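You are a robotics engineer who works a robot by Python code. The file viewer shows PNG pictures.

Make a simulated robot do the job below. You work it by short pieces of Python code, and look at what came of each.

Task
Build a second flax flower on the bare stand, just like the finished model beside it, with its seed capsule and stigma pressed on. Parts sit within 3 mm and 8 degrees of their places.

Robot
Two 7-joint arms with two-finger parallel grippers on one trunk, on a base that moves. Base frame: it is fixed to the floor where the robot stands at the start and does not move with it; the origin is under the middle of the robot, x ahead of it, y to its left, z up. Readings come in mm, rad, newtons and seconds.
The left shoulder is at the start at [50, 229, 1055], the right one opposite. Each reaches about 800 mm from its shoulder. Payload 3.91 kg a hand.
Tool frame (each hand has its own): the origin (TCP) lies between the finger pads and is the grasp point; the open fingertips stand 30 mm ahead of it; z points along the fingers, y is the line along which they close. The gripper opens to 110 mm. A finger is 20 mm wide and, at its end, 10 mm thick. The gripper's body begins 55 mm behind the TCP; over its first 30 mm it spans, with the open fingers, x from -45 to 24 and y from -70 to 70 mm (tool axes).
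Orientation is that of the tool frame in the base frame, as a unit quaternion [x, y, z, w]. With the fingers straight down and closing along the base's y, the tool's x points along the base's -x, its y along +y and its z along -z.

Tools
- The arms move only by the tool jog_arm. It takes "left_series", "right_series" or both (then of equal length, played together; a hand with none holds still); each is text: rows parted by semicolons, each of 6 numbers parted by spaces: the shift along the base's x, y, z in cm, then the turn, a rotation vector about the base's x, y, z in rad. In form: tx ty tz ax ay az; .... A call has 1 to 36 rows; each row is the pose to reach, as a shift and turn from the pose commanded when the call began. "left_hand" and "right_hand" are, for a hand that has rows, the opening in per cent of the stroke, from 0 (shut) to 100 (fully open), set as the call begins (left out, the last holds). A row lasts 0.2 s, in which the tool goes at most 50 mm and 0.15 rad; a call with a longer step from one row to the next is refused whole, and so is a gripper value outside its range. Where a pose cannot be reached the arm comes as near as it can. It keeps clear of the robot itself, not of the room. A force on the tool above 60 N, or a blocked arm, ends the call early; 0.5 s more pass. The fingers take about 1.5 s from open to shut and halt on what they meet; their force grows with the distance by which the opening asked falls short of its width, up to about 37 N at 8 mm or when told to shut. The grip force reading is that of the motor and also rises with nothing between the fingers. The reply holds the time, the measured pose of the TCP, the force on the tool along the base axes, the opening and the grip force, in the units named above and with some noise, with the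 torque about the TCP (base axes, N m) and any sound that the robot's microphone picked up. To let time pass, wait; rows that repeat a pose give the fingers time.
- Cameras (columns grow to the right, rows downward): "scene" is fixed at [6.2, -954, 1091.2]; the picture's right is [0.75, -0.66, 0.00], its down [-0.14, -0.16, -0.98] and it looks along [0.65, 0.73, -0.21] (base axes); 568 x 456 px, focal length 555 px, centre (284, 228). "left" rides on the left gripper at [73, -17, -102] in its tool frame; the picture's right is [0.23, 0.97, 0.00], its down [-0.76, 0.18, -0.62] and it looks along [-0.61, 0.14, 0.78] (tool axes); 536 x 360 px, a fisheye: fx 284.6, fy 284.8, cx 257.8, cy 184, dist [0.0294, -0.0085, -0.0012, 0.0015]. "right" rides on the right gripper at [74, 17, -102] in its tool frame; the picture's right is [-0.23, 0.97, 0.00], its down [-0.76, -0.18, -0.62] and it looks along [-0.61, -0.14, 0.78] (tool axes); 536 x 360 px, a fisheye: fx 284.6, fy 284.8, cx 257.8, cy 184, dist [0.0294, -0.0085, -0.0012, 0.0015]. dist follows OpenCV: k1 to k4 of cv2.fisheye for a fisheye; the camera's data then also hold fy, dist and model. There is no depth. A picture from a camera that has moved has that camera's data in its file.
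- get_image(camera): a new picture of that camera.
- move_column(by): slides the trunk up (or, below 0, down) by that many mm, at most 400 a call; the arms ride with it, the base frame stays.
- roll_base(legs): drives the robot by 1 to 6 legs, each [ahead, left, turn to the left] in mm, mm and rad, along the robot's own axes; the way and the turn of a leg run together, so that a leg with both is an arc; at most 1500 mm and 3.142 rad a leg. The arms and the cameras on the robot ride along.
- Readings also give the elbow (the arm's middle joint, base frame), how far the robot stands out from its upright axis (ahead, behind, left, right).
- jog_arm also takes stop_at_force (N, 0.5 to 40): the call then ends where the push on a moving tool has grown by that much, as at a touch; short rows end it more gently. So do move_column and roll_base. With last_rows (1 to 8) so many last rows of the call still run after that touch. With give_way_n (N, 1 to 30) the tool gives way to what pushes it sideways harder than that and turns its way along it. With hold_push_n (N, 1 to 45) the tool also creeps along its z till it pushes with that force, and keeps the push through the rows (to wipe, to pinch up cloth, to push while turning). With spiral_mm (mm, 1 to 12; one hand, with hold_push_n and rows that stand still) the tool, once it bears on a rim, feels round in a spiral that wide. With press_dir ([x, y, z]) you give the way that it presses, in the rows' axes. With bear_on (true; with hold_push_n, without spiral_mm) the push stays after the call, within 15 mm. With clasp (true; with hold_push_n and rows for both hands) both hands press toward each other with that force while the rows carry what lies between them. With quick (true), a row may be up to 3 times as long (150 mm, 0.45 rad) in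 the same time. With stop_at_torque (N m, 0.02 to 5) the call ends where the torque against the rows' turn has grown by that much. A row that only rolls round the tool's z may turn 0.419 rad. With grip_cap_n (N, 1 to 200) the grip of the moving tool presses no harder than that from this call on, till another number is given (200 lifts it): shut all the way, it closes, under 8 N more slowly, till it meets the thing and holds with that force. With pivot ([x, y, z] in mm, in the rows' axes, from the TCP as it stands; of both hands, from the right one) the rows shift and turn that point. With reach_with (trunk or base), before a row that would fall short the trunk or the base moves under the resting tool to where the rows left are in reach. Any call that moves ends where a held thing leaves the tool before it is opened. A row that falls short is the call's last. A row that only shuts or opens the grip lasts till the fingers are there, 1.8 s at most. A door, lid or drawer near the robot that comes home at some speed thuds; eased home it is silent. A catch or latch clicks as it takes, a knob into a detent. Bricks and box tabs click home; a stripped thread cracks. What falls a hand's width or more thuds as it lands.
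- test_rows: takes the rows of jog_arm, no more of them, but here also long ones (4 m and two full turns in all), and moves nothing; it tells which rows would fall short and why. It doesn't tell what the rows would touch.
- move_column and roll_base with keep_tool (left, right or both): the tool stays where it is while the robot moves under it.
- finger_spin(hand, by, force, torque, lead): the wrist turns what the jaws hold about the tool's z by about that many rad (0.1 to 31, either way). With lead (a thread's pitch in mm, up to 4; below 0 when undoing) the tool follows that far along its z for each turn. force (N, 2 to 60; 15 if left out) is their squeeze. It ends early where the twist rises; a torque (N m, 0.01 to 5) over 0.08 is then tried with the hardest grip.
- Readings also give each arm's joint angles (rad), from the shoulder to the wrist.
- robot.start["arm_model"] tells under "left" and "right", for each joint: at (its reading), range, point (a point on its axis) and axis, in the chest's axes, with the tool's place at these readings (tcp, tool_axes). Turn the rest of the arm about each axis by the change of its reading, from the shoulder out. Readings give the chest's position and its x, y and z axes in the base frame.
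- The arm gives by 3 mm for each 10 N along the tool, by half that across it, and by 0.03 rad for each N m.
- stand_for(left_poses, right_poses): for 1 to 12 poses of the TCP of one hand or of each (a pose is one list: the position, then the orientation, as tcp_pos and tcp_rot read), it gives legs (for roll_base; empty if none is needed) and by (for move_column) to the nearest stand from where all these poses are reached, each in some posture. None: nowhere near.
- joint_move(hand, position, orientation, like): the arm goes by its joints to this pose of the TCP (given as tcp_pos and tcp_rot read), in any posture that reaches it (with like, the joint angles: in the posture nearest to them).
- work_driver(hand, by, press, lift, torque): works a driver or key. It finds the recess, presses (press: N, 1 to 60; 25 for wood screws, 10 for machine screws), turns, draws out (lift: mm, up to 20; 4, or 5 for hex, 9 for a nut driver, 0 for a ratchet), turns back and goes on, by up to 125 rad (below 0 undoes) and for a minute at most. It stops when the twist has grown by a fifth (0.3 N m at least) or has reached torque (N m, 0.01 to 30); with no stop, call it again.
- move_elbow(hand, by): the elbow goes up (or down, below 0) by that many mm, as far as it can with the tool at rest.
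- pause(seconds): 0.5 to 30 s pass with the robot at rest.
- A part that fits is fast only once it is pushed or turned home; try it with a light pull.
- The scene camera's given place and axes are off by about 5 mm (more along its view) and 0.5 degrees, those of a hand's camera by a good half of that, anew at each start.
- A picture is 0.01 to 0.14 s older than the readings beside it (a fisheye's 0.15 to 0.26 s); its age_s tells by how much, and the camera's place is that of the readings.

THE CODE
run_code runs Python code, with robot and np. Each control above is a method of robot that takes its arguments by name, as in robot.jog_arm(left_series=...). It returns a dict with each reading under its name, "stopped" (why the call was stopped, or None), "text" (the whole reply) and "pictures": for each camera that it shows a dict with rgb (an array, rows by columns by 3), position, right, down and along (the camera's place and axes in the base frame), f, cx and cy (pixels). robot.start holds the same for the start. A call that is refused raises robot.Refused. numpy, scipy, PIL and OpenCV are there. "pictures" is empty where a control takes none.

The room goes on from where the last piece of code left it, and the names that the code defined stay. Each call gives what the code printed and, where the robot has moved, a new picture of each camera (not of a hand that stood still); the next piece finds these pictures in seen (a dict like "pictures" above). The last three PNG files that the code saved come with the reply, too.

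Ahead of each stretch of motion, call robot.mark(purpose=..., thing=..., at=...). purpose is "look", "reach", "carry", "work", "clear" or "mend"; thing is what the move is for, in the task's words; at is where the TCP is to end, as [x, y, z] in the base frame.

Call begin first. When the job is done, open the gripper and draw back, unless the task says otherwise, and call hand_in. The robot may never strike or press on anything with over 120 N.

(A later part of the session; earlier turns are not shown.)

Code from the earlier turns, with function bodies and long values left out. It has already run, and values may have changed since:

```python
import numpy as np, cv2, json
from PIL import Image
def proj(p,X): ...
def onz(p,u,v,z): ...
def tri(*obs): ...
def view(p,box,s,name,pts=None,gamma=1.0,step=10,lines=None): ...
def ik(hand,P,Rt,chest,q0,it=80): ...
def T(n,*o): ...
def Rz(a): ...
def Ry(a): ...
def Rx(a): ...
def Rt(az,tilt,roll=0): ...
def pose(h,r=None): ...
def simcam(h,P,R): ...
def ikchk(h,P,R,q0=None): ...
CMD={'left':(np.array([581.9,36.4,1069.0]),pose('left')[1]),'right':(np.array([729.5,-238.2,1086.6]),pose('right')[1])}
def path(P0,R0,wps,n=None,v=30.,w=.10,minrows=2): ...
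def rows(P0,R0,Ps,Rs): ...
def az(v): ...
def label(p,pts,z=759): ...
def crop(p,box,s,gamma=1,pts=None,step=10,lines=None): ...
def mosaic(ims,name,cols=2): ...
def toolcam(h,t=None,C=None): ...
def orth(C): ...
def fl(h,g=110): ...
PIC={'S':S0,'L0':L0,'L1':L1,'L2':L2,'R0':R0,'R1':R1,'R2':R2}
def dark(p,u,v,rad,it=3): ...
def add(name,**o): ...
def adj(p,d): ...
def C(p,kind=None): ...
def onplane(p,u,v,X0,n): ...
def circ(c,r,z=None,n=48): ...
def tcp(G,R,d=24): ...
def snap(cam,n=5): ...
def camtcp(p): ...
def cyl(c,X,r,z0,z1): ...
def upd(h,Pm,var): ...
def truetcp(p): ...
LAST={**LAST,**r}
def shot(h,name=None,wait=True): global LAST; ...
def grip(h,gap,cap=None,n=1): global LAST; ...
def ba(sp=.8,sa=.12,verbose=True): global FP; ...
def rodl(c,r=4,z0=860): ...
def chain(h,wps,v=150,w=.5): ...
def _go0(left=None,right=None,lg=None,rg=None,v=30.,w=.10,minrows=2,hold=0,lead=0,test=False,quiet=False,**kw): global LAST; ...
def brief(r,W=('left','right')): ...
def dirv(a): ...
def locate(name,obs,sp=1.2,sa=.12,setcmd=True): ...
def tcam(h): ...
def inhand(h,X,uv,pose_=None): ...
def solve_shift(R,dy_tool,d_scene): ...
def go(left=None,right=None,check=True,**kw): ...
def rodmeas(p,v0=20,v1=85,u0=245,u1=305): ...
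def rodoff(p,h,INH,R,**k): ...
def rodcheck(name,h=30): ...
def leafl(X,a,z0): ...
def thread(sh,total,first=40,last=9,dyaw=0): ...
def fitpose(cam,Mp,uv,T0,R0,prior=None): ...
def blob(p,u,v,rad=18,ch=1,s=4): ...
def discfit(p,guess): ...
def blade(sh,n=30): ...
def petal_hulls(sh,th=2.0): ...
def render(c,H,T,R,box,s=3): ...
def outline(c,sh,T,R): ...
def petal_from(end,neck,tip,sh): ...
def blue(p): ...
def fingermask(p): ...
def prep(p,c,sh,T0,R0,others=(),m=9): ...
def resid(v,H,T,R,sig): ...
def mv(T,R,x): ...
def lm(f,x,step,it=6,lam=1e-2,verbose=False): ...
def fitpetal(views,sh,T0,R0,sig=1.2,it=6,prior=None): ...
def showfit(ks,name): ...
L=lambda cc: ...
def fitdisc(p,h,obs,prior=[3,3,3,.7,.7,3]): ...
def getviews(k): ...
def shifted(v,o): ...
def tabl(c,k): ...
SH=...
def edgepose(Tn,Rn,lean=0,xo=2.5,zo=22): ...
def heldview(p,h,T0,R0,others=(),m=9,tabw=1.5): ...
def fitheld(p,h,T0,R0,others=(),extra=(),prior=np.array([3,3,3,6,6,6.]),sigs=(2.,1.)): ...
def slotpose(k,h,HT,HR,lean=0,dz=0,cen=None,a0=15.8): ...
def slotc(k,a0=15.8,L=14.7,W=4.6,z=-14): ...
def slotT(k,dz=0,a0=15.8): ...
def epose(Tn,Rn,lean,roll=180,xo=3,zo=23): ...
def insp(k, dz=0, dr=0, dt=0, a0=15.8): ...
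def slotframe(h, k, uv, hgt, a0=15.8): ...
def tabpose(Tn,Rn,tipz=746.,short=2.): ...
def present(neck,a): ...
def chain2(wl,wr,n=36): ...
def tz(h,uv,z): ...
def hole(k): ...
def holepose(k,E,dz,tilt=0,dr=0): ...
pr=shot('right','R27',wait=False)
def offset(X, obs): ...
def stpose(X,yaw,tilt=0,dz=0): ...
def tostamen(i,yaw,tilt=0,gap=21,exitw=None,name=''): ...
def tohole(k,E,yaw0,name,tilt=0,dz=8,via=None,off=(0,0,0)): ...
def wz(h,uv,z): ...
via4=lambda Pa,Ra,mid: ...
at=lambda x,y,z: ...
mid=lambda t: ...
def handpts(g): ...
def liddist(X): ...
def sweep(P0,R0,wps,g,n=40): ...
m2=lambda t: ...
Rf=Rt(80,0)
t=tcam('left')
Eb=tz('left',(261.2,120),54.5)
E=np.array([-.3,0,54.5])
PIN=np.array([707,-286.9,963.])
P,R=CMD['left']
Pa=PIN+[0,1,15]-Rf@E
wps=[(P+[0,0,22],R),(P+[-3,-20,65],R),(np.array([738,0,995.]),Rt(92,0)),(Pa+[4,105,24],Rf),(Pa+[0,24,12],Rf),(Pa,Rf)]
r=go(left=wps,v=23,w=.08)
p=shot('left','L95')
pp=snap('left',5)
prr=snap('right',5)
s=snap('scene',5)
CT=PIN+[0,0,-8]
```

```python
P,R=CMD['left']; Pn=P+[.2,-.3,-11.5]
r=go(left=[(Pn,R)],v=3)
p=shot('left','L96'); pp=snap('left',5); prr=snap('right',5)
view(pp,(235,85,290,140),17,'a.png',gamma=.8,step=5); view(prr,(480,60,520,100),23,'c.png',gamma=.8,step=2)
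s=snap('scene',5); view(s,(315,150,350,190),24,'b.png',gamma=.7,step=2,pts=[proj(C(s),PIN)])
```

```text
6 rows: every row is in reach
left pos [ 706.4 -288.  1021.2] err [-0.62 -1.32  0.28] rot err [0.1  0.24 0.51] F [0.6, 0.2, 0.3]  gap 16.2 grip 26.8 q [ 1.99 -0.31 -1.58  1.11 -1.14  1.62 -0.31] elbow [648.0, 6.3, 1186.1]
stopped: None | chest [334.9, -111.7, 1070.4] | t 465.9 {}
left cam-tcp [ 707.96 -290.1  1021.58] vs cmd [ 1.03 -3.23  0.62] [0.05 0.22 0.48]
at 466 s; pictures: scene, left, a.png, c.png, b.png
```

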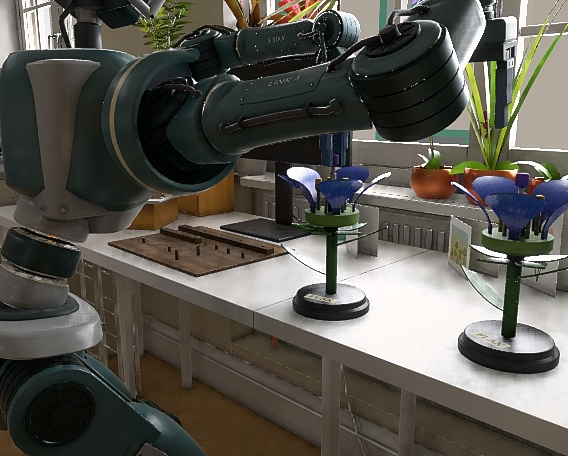

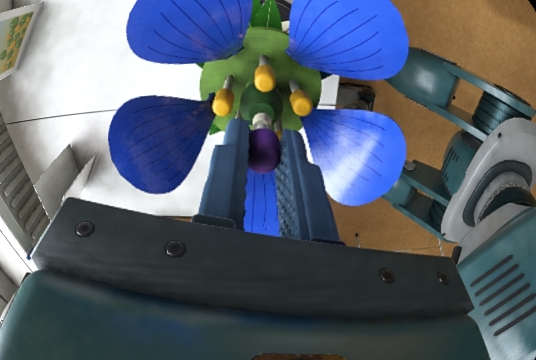

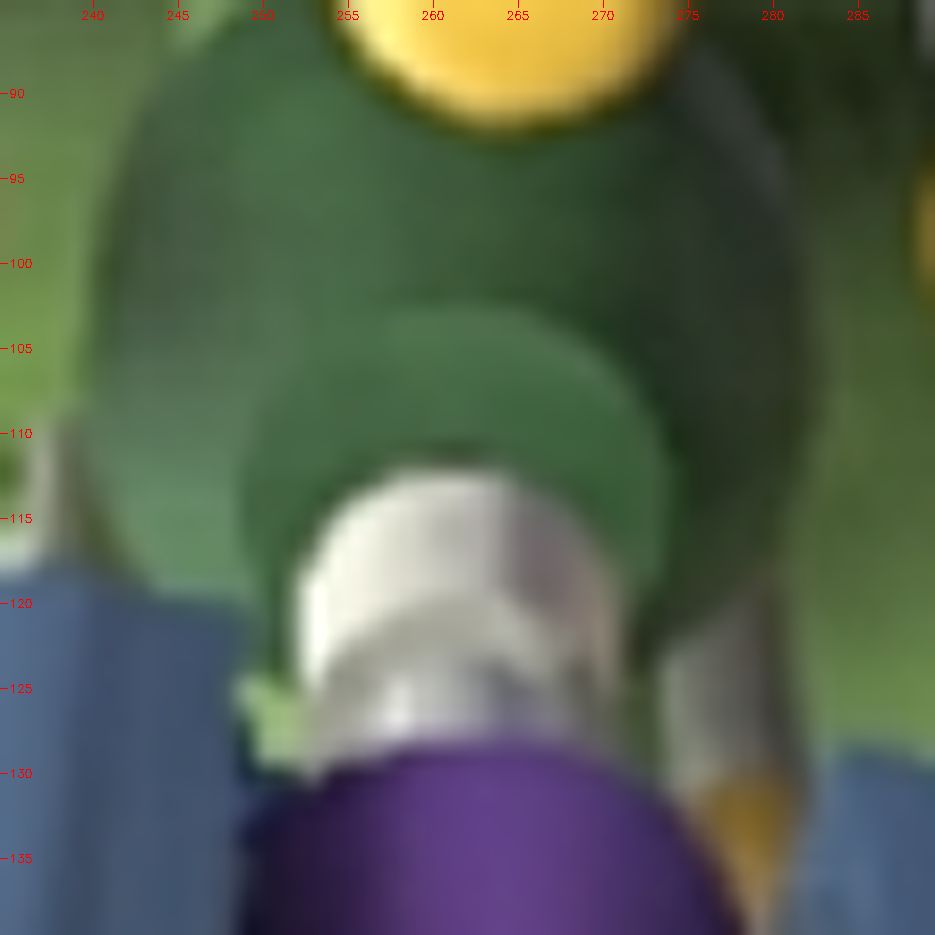

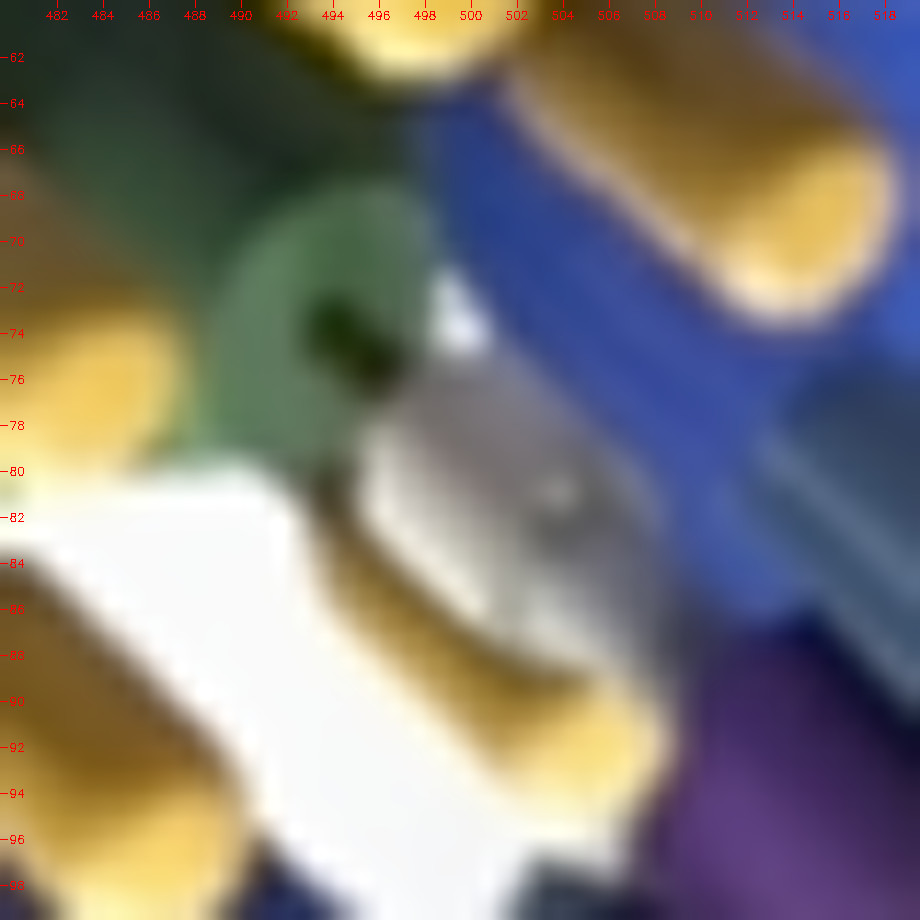

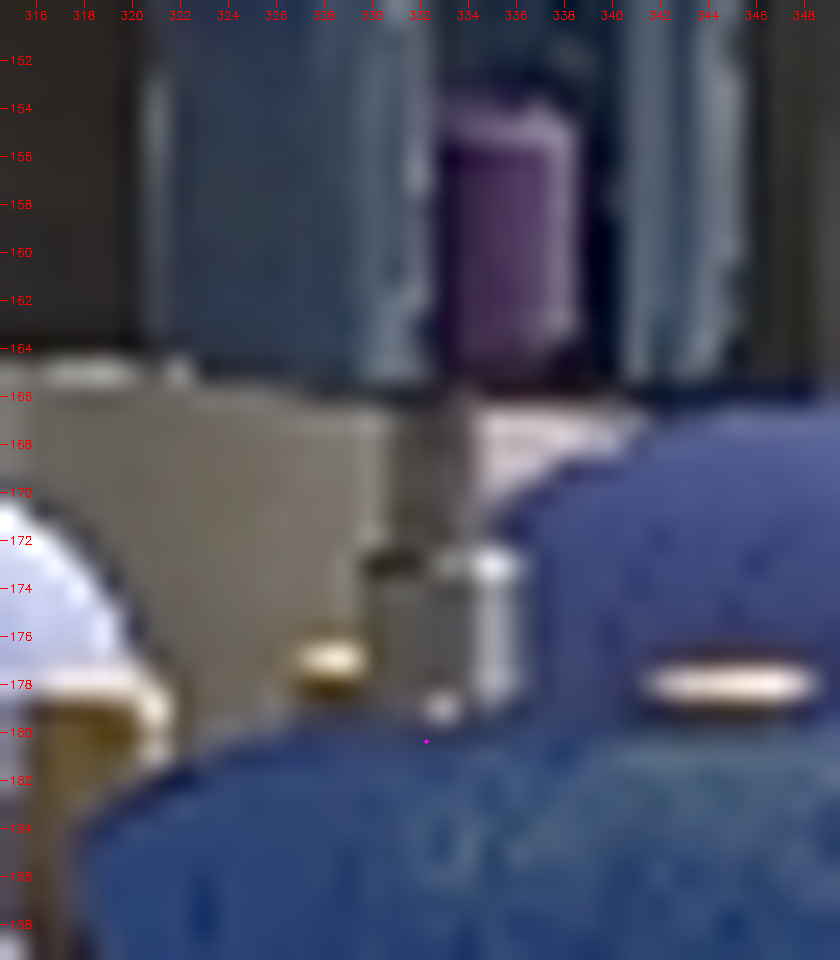

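```python
d=offset(CT,[(C(p),(261.3,113.7),(261.4,120.2),1),(C(pr),(493.8,73.7),(499.1,79.0),.7),(C(s),None,(332.6,178.6),.5)])
assert np.linalg.norm(d[:2])<1.5
P,R=CMD['left']; z0=P[2]; Pn=P-.8*np.r_[d[:2],0]; gap0=d[2]
robot.mark(purpose='work',thing='press the stigma onto the capsule pin',at=[float(x) for x in Pn+[0,0,-d[2]]])
r=go(left=[(Pn+[0,0,-.6],R),(Pn+[0,0,-d[2]-1.5],R)],v=1.0,stop_at_force=3.0); print(r['text'][-600:])
print(z0-CMD['left'][0][2],gap0)
p=shot('left','L97'); print(LAST['left_mean force']); pp=snap('left',5); prr=snap('right',5)
view(pp,(235,85,290,140),17,'a.png',gamma=.8,step=5); view(prr,(480,60,520,100),23,'c.png',gamma=.8,step=2)
```

```text
offset [ 0.16 -0.72 10.88] res [ 0.   -0.01  0.07  0.02  0.04  0.08]
15 rows: every row is in reach
left pos [ 705.8 -286.8 1010.9] err [0. 0. 0.] rot err [0. 0. 0.] F [0.3, -0.5, 0.4]  gap 16.2 grip 26.6 q [ 2.   -0.3  -1.61  1.13 -1.13  1.59 -0.3 ] elbow [648.9, 9.0, 1184.5]
stopped: stopped in row 15 (left hand): the force on the tool changed by as much as was asked; the commanded pose now lies on the row's line, as far along as the tool got | chest [334.0, -110.5, 1067.3] | t 469.8 {'heard': 'snap'}
cmd now [ 706.8  -286.3  1010.91]
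0.1
right_joint angles: [2.447, 1.442, -1.803, 1.831, -1.335, 1.984, -2.838]
right_elbow: [427.3, -643.6, 1112.6]
left joints allow a turn about the tool's z of: [2.618, -2.618]
trunk travel left (down, up): [-288.0, 215.0]
robot x, y, heading: [336.7, -109.6, 0.002]
stands out: [432.0, 295.0, 295.0, 593.0]
chest position: [334.0, -110.5, 1067.3]
chest axes: [[1.0, 0.0032, 0.0], [-0.0032, 1.0, 0.0001], [0.0, -0.0001, 1.0]]
heard: snap
stopped in row 15 (left hand): the force on the tool changed by as much as was asked; the commanded pose now lies on the row's line, as far along as the tool got
10.050343472640066 10.881382686375364
left cam-tcp [ 705.53 -289.89 1010.56] vs cmd [-1.28 -3.59 -0.35] [-0.12  0.21  0.45]
[0.32, -2.28, 0.4]
at 470 s; pictures: scene, left, a.png, c.png
```

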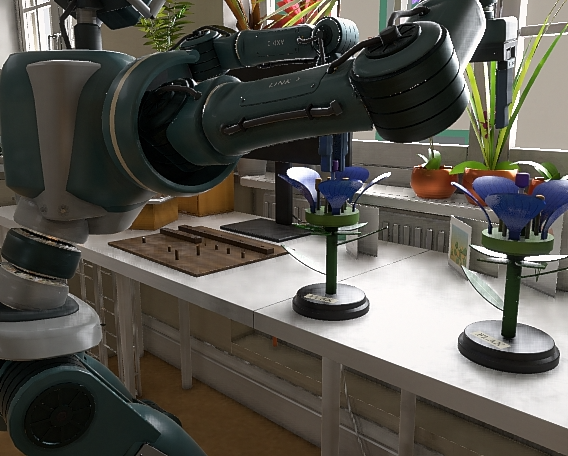

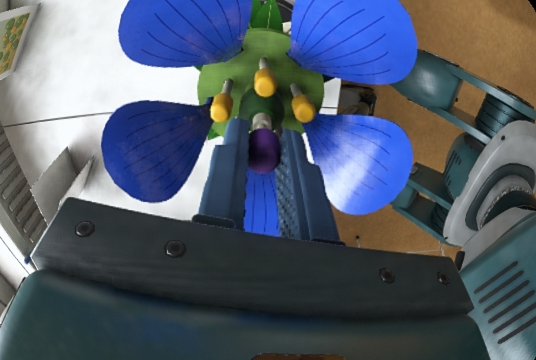

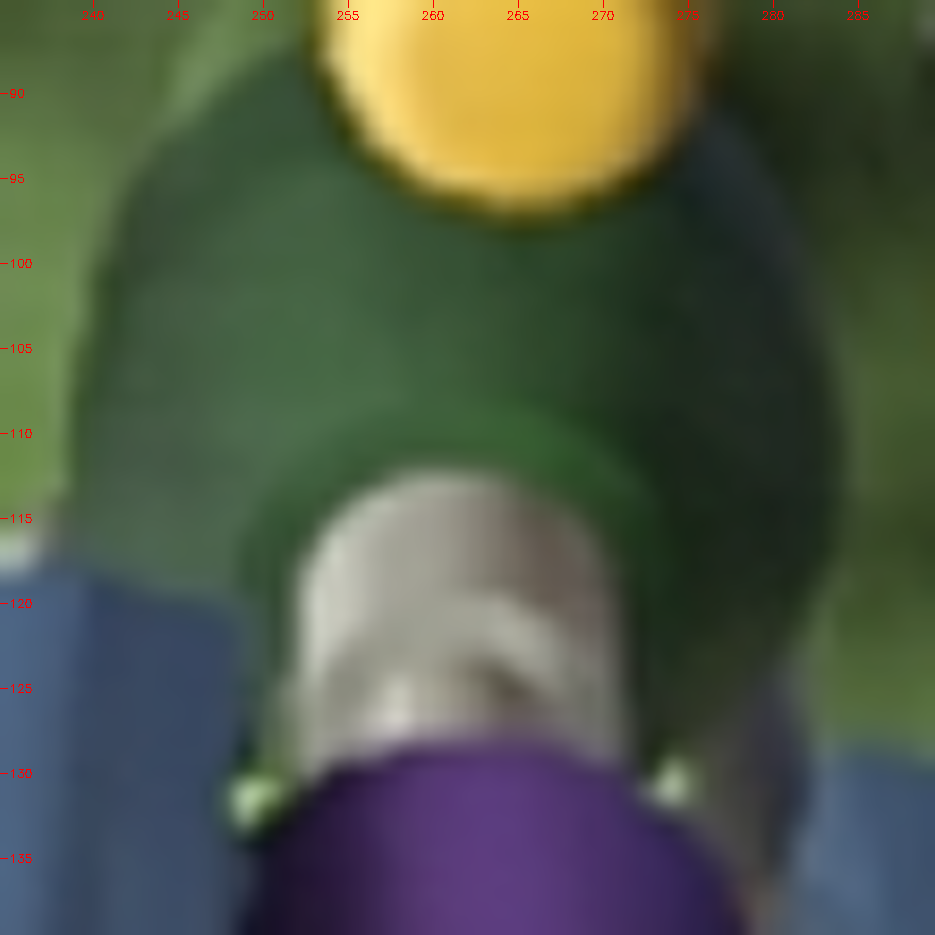

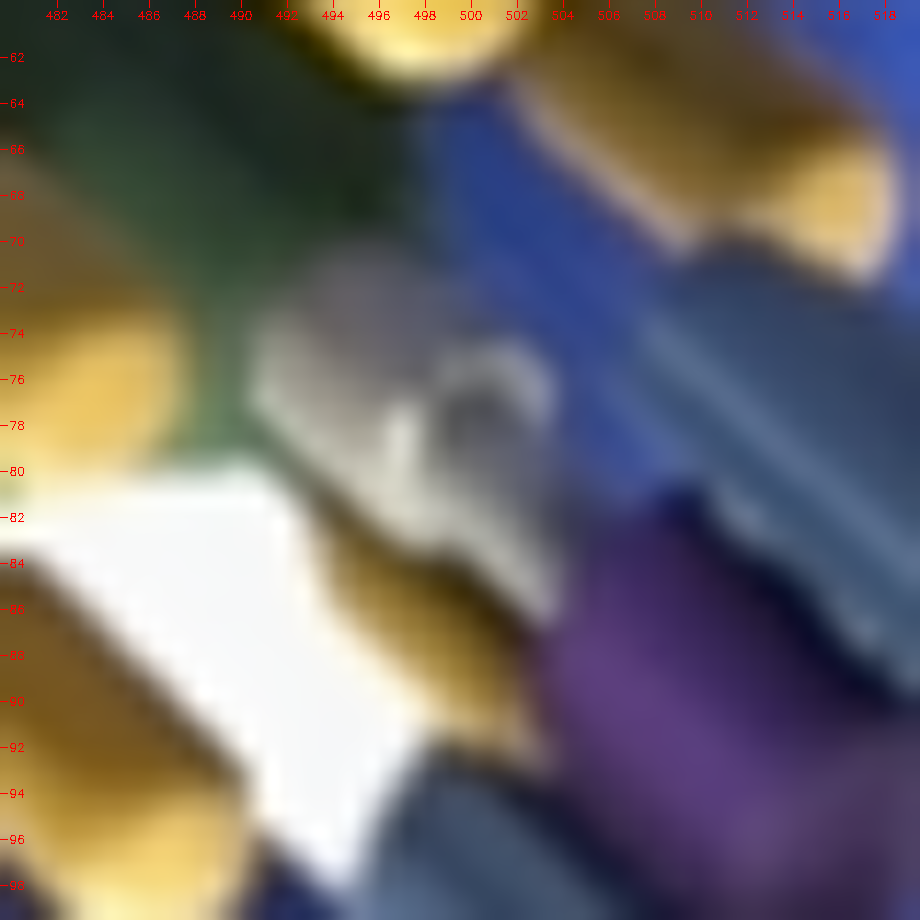

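```python
P,R=CMD['left']; z0=LAST['left_tcp_pos'][2]
r=go(left=[(P+[0,-.4,-4],R)],v=.8,stop_at_force=8.0); print(r.get('heard'), z0-r['left_tcp_pos'][2])
r=robot.pause(seconds=.5); print('press',r['left_mean force'],r['left_tcp_pos'])
P2,R=CMD['left']; F=r['left_mean force'][2]
robot.mark(purpose='work',thing='light pull to try the stigma',at=[float(x) for x in P+[0,-.4,2]])
r=go(left=[(np.r_[P2[:2],z0+2.2],R)],v=.8,stop_at_force=float(max(F,0)+4)); print(r.get('heard'))
p=shot('left','L98'); print('pull',LAST['left_mean force'],LAST['left_tcp_pos'],z0); prr=snap('right',5)
view(prr,(480,60,520,100),23,'c.png',gamma=.8,step=2)
```

```text
7 rows: every row is in reach
left pos [ 705.8 -286.8 1010.9] err [0. 0. 0.] rot err [0. 0. 0.] F [-0.1, -1.0, 0.8]  gap 16.2 grip 26.6 q [ 2.   -0.3  -1.61  1.13 -1.13  1.59 -0.3 ] elbow [648.3, 4.4, 1187.6]
stopped: stopped in row 7 (left hand): the force on the tool changed by as much as was asked; the commanded pose now lies on the row's line, as far along as the tool got | chest [334.0, -110.5, 1067.2] | t 472.4 {}
cmd now [ 706.8  -286.31 1010.85]
None 0.0
press [-0.3, -0.34, -0.18] [705.8, -286.8, 1010.9]
5 rows: every row is in reach
left pos [ 705.8 -286.8 1010.9] err [0. 0. 0.] rot err [0. 0. 0.] F [0.0, 0.0, -0.2]  gap 16.2 grip 26.8 q [ 2.   -0.3  -1.61  1.13 -1.13  1.59 -0.3 ] elbow [648.3, 4.4, 1187.6]
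stopped: stopped in row 5 (left hand): the force on the tool changed by as much as was asked; the commanded pose now lies on the row's line, as far along as the tool got | chest [334.0, -110.5, 1067.4] | t 474.5 {}
cmd now [ 706.8  -286.31 1010.9 ]
None
left cam-tcp [ 706.43 -288.67 1010.38] vs cmd [-0.38 -2.36 -0.52] [0.12 0.2  0.47]
pull [-0.53, -0.08, -0.12] [705.8, -286.8, 1010.9] 1010.9
at 475 s; pictures: scene, c.png
```

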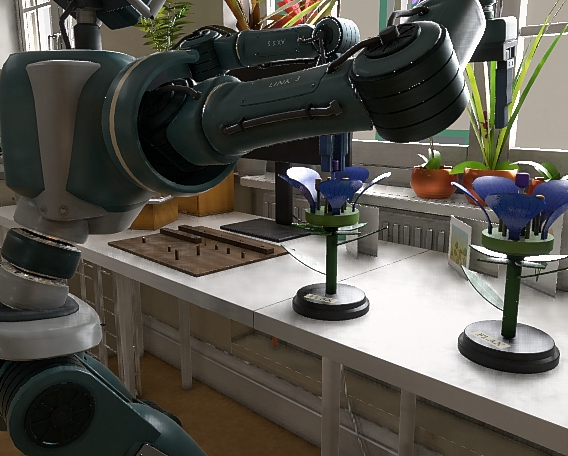

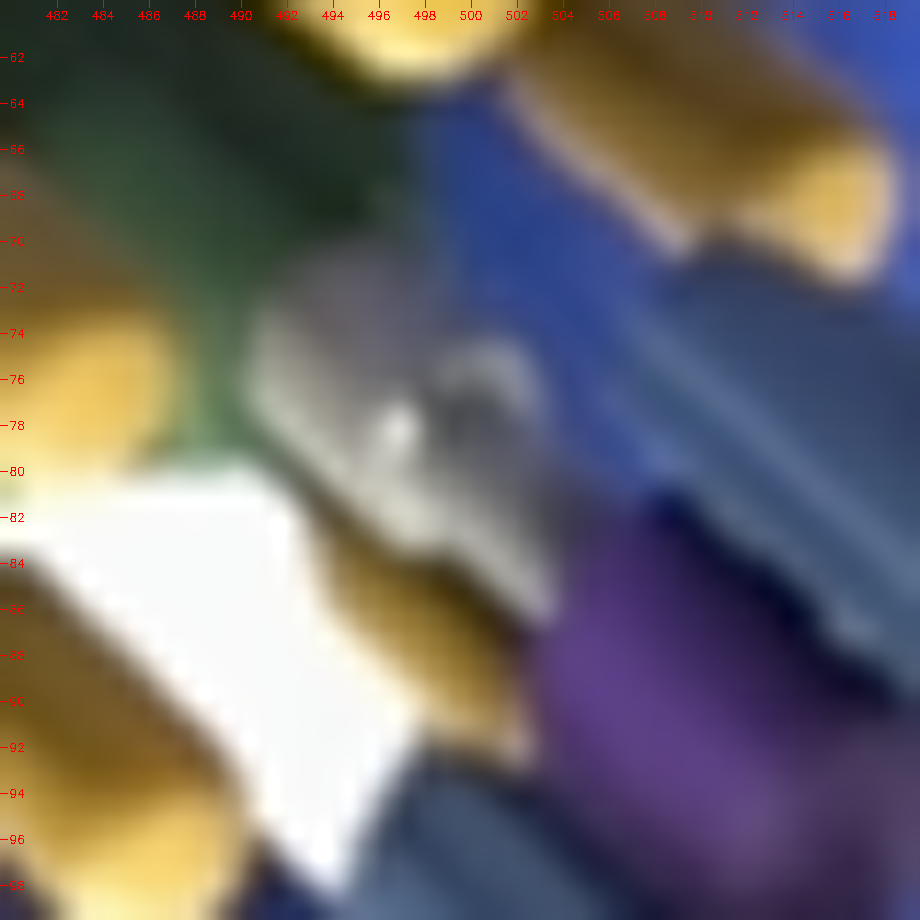

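```python
P,R=CMD['left']; END=(np.array([700,-70,1080.]),Rt(80,0))
wps=[(P+[0,0,28],R),(P+[0,30,52],R),END]
t=chain('left',wps); print(t); assert 'every row' in t
robot.mark(purpose='clear',thing='finished flax flower',at=[float(x) for x in END[0]])
grip('left',36)
r=go(left=wps,v=20)
p=shot('left','L99'); prr=snap('right',6); PIC['R30']=prr
s=snap('scene',8)
view(s,(265,150,568,380),4,'a.png',gamma=.7,step=20)
Image.fromarray(prr['rgb']).resize((1340,900),Image.BICUBIC).save('b.png')
```

```text
every row is in reach
left pos [ 707.2 -285.4 1012.3] err [0.4  0.91 1.4 ] rot err [0.19 0.31 0.51] F [-0.8, 0.3, -0.6] [-0.51, -0.6, 0.27] gap 36.4 grip 0.0 q [ 2.   -0.3  -1.61  1.13 -1.13  1.59 -0.31] elbow [648.3, 4.4, 1187.6]
right pos [ 690.4 -544.8 1093.3] err [ 0.32  0.17 -1.28] rot err [-0.09 -0.24 -0.18] F [0.4, -0.2, 0.0] [0.06, -0.06, 0.24] gap 80.1 grip 0.1 q [ 2.45  1.44 -1.8   1.83 -1.34  1.98 -2.84] elbow [427.3, -643.6, 1112.6]
stopped: None | chest [334.0, -110.5, 1067.3] | t 475.9 {}
15 rows: every row is in reach
left pos [ 699.1  -69.  1081.1] err [-0.9  1.   1.1] rot err [0.03 0.32 0.51] F [-1.0, -0.3, -0.3]  gap 36.4 grip 0.1 q [ 2.08  0.39 -1.5   1.76 -1.05  1.73 -0.32] elbow [637.7, 218.0, 1213.3]
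stopped: None | chest [334.0, -110.4, 1067.5] | t 479.3 {}
left cam-tcp [ 699.14  -70.68 1078.92] vs cmd [-0.48 -1.1  -1.54] [-0.    0.23  0.42]
at 480 s; pictures: scene, left, a.png, b.png
```

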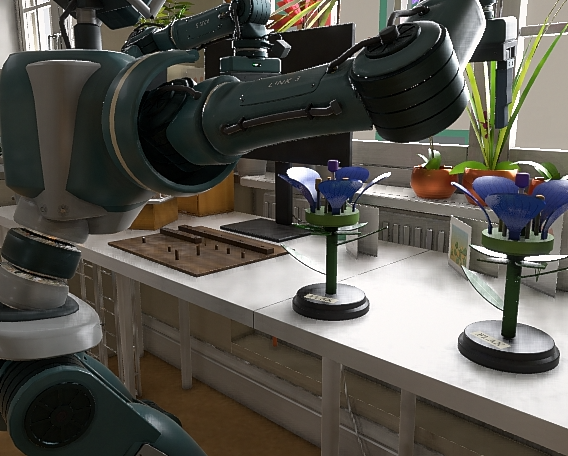

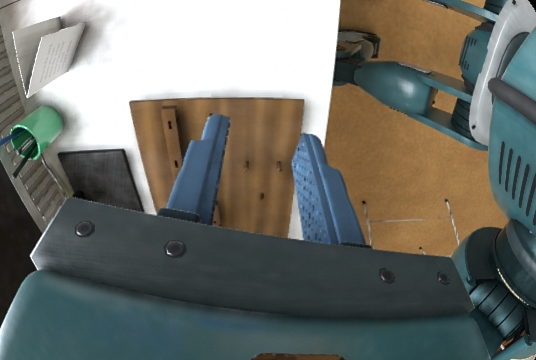

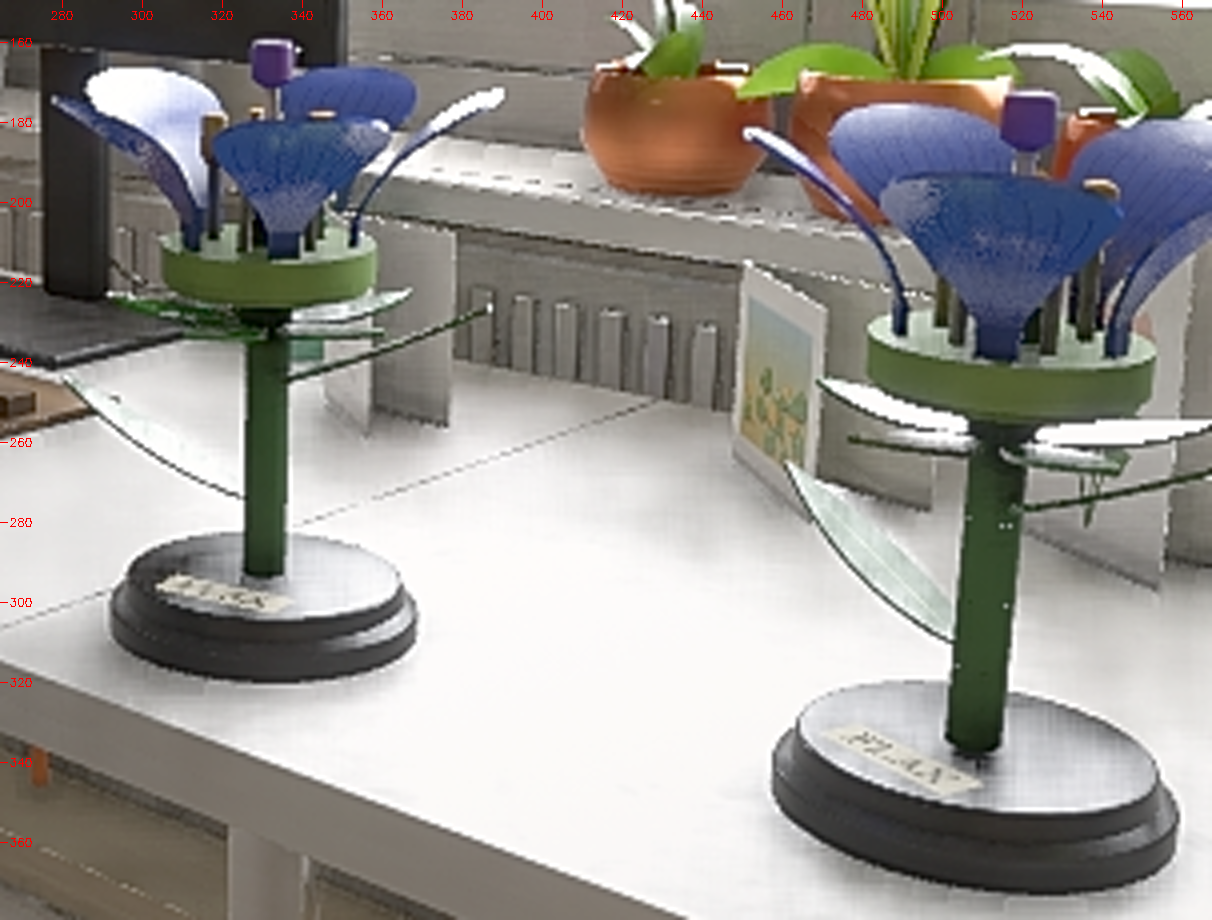

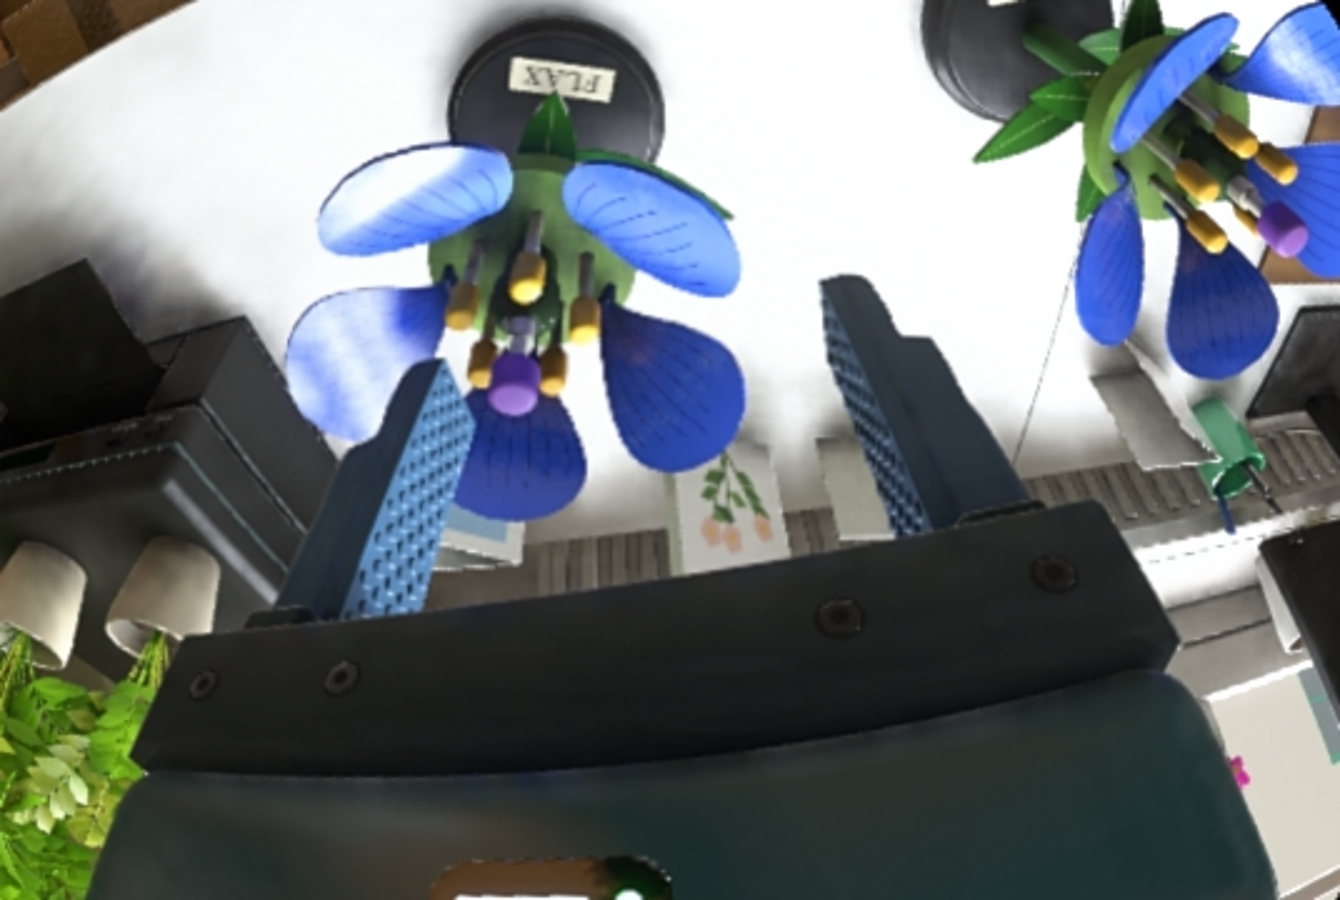

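```python
cs=C(s); cr=C(pr)
MOD=np.array([765.6,-594.0,0]); NEW=np.array([707,-286.9,0.])
view(prr,(380,0,536,160),7,'a.png',gamma=.75,step=10)
view(prr,(110,15,310,215),5,'b.png',gamma=.75,step=10)
view(s,(270,150,400,290),8,'c.png',gamma=.7,step=10)
```

```text
at 480 s; pictures: a.png, b.png, c.png
```

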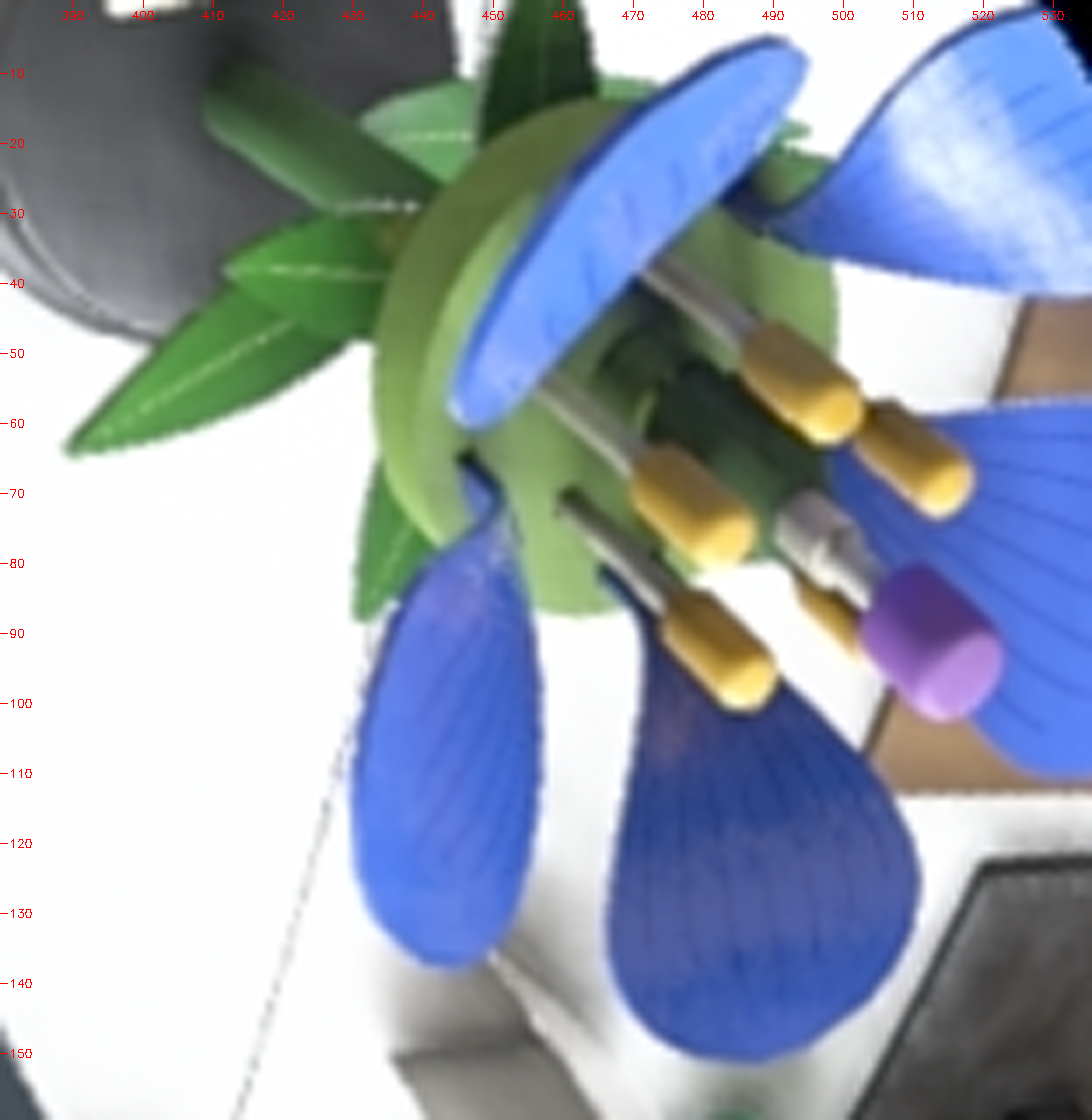

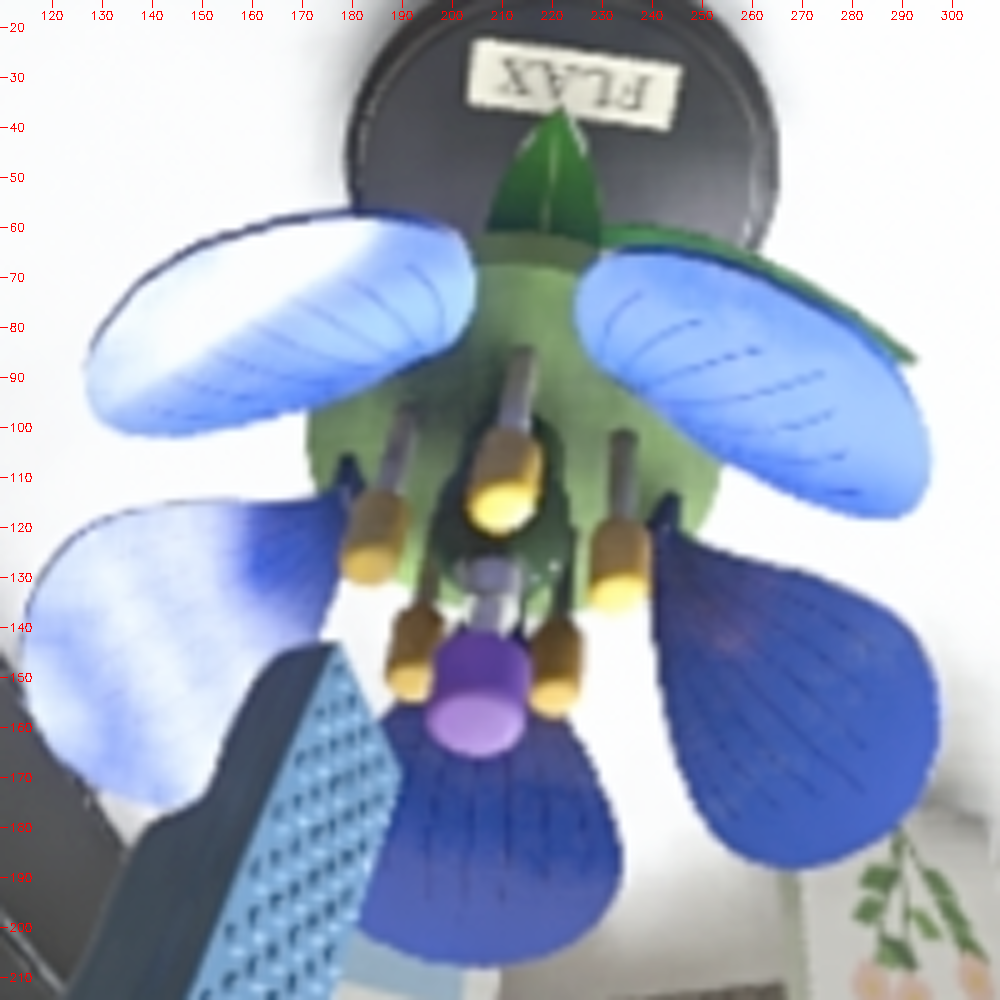

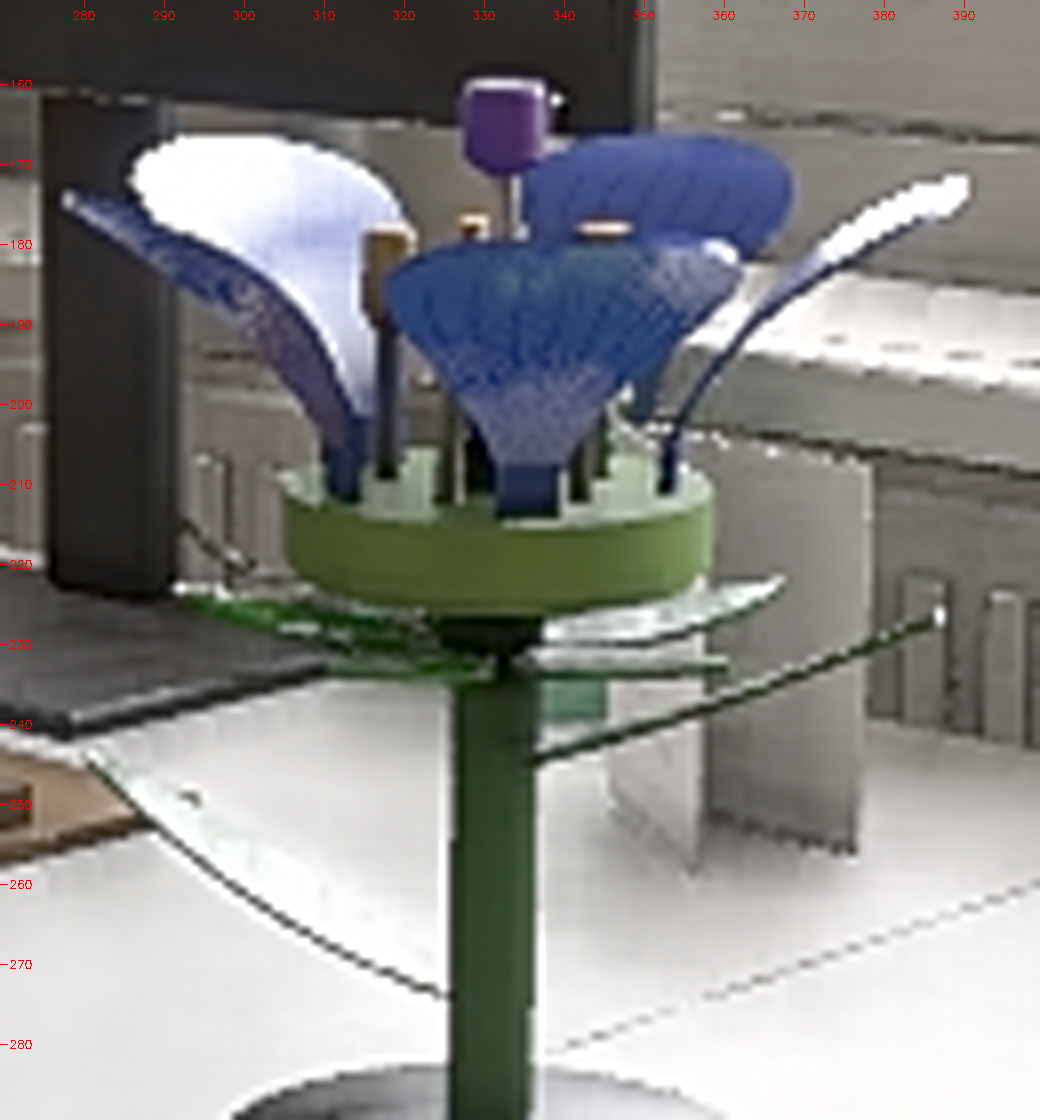

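```python
def rel(nm,X,O,lab):
    q=X-O; print(f'{nm:22s} r {np.hypot(*q[:2]):6.1f} az-label {(az(q)-lab+180)%360-180:7.1f} z {X[2]:6.1f}')
# model label direction from its corners
Lc=[onz(cr,*uv,759.5) for uv in((203.8,21.8),(246,27.5),(243.8,40.8),(202.8,35.2))]
labM=(az(Lc[1]-Lc[0])+az(Lc[2]-Lc[3]))/2+90; print('model label az',labM,az(np.mean(Lc,0)-MOD))
labN=195.7
X,e=tri((cr,205,158.5),(cs,522,173)); rel('model stigma top',X,MOD,labM); print(e)
X,e=tri((cr,516.3,95.6),(cs,332.7,159.7)); rel('new stigma top',X,NEW,labN); print(e)
X,e=tri((cr,221.7,35.7),(cs,477,259.3)); rel('model sepal',X,MOD,labM); print(e)
X,e=tri((cr,411,38.3),(cs,360.5,232.8)); rel('new sepal',X,NEW,labN); print(e)
X,e=tri((cr,430.5,88.3),(cs,367.5,222)); rel('new sepal 2',X,NEW,labN); print(e)
X,e=tri((cr,293,86.8),(cs,461.5,265.3)); rel('model lower leaf',X,MOD,labM); print(e)
X,e=tri((cr,495,18.3),(cs,280,243.3),(C(PIC['L83']),173.5,25)); rel('new lower leaf',X,NEW,labN); print(e)
X,e=tri((cr,388.7,64.3),(cs,387.3,226.3)); rel('new upper leaf',X,NEW,labN); print(e)
for uv in((214.7,85.3),(234.2,102),(191.5,96.5)): rel('model stamen hole',onz(cr,*uv,910.3),MOD,labM)
rel('new stamen hole',onz(cr,460.6,71.2,910.3),NEW,labN)
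X,e=tri((cr,183,127.3),(cs,539.5,195.8)); rel('model anther top',X,MOD,labM); print(e)
X,e=tri((cr,515.2,68.8),(cs,318,178.3)); rel('new anther top',X,NEW,labN); print(e)
X,e=tri((cr,486.8,96.8),(cs,345.2,178)); rel('new anther top',X,NEW,labN); print(e)
def pet(O,a,lean=3,dz=0):
    Rp=Rz(a)@Ry(lean); return np.r_[O[:2],910.3+dz]+37*dirv(a)-Rp@[0,0,14.7],Rp
lines=[outline(cs,SH,*pet(NEW,18+72*k)) for k in range(5)]+[outline(cs,SH,*pet(MOD,labM+36+72*k)) for k in range(5)]
view(s,(270,150,568,250),4,'a.png',gamma=.7,step=20,lines=lines)
view(prr,(110,0,536,215),3,'b.png',gamma=.8,step=20,lines=[outline(cr,SH,*pet(NEW,18+72*k)) for k in range(5)]+[outline(cr,SH,*pet(MOD,labM+36+72*k)) for k in range(5)])
view(s,(90,190,300,290),6,'c.png',gamma=.7,step=20)
```

```text
model label az 163.5977593788157 163.34457293053356
model stigma top       r    0.8 az-label   -64.6 z  996.6
[0.91 0.63]
new stigma top         r    2.0 az-label    46.6 z  998.8
[0.47 0.3 ]
model sepal            r   72.8 az-label     0.1 z  881.5
[0.52 0.42]
new sepal              r   70.1 az-label    72.4 z  881.2
[0.66 0.49]
new sepal 2            r   70.7 az-label   142.4 z  883.8
[0.34 0.26]
model lower leaf       r  103.8 az-label   -89.2 z  836.6
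[0.38 0.34]
new lower leaf         r  102.5 az-label   -85.6 z  838.1
[0.13 1.08 2.24]
new upper leaf         r  104.7 az-label    89.7 z  893.1
[0.13 0.09]
model stamen hole      r   27.1 az-label    -1.4 z  910.3
model stamen hole      r   26.0 az-label   -69.1 z  910.3
model stamen hole      r   25.1 az-label    67.3 z  910.3
new stamen hole        r   24.7 az-label   146.5 z  910.3
model anther top       r   27.9 az-label    84.2 z  965.9
[6.63 5.11]
new anther top         r   25.2 az-label   -70.5 z  966.0
[0.01 0.  ]
new anther top         r   25.1 az-label   145.7 z  966.0
[0.35 0.23]
at 480 s; pictures: a.png, b.png, c.png
```

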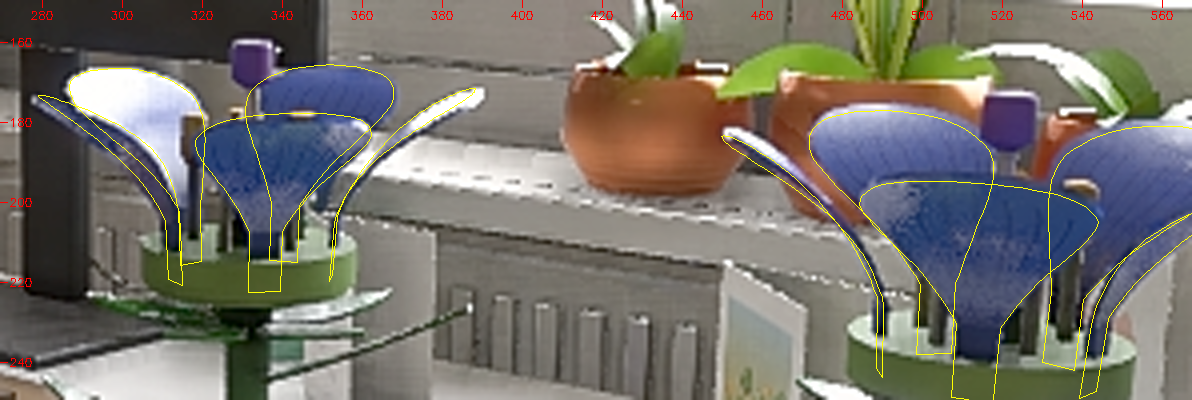

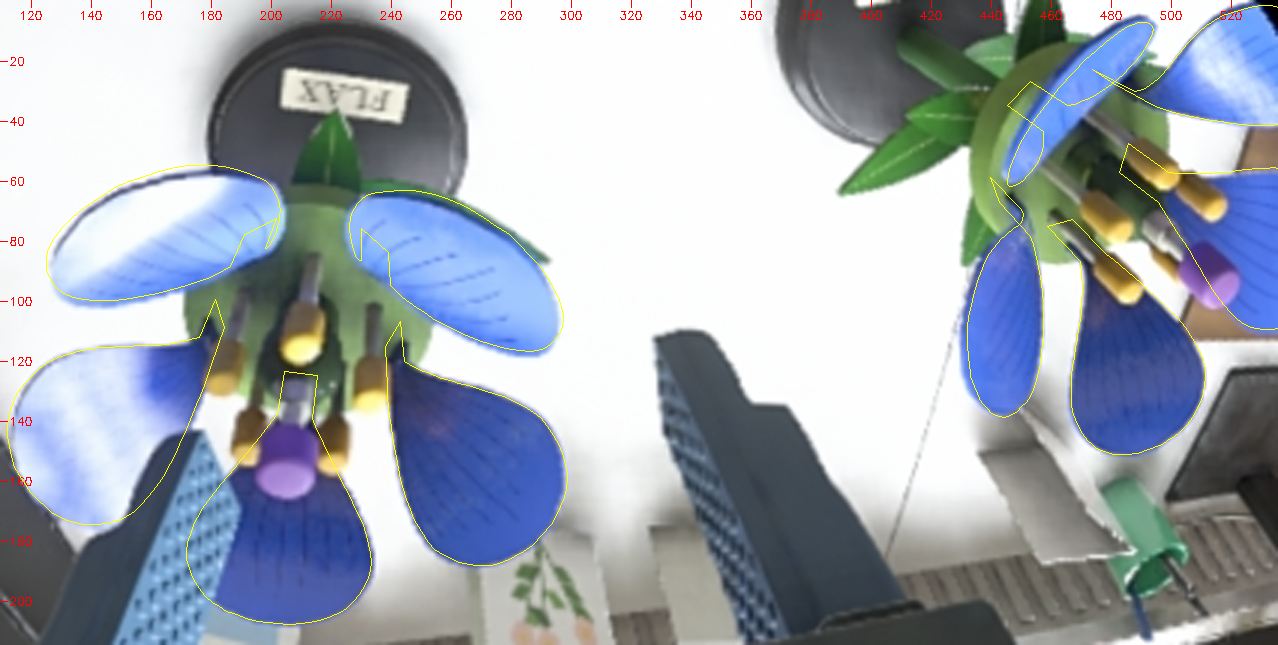

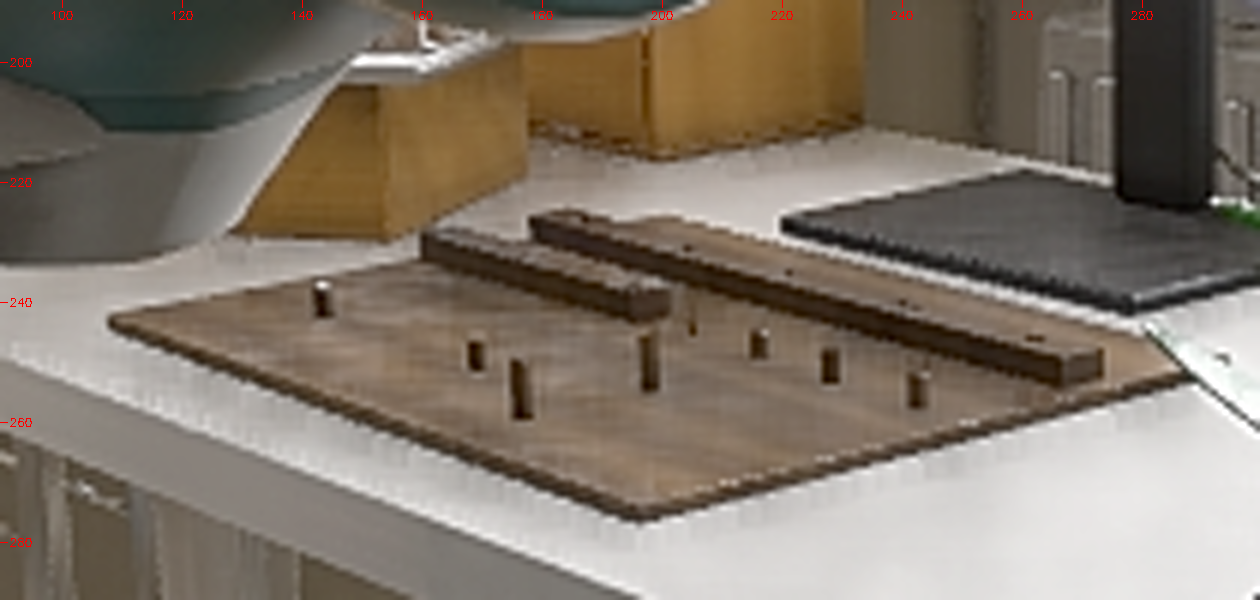

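```python
def zat(c,O,uv):
    zs=np.arange(880,1010,.1); e=np.linalg.norm(proj(c,np.c_[np.full(len(zs),O[0]),np.full(len(zs),O[1]),zs])-uv,axis=1); i=e.argmin(); return round(zs[i],1),round(e[i],1)
print('new',zat(cs,NEW,(332.7,159.8)),zat(cr,NEW,(516.3,95.6)),'model',zat(cs,MOD,(522,173.3)),zat(cr,MOD,(205,158.5)))
view(s,(320,152,346,180),30,'a.png',gamma=.7,step=2,lines=cyl(cs,np.r_[NEW[:2],0],9,981,996.5))
view(s,(508,165,536,195),28,'b.png',gamma=.7,step=2,lines=cyl(cs,np.r_[MOD[:2],0],9,981,996.5))
view(prr,(484,62,530,108),19,'c.png',gamma=.7,step=5,lines=cyl(cr,np.r_[NEW[:2],0],9,981,996.5)+cyl(cr,np.r_[NEW[:2],0],5.2,955.5,965))
```

```text
new (np.float64(998.8), np.float64(0.1)) (np.float64(997.1), np.float64(0.2)) model (np.float64(996.7), np.float64(0.1)) (np.float64(995.3), np.float64(1.3))
at 480 s; pictures: a.png, b.png, c.png
```

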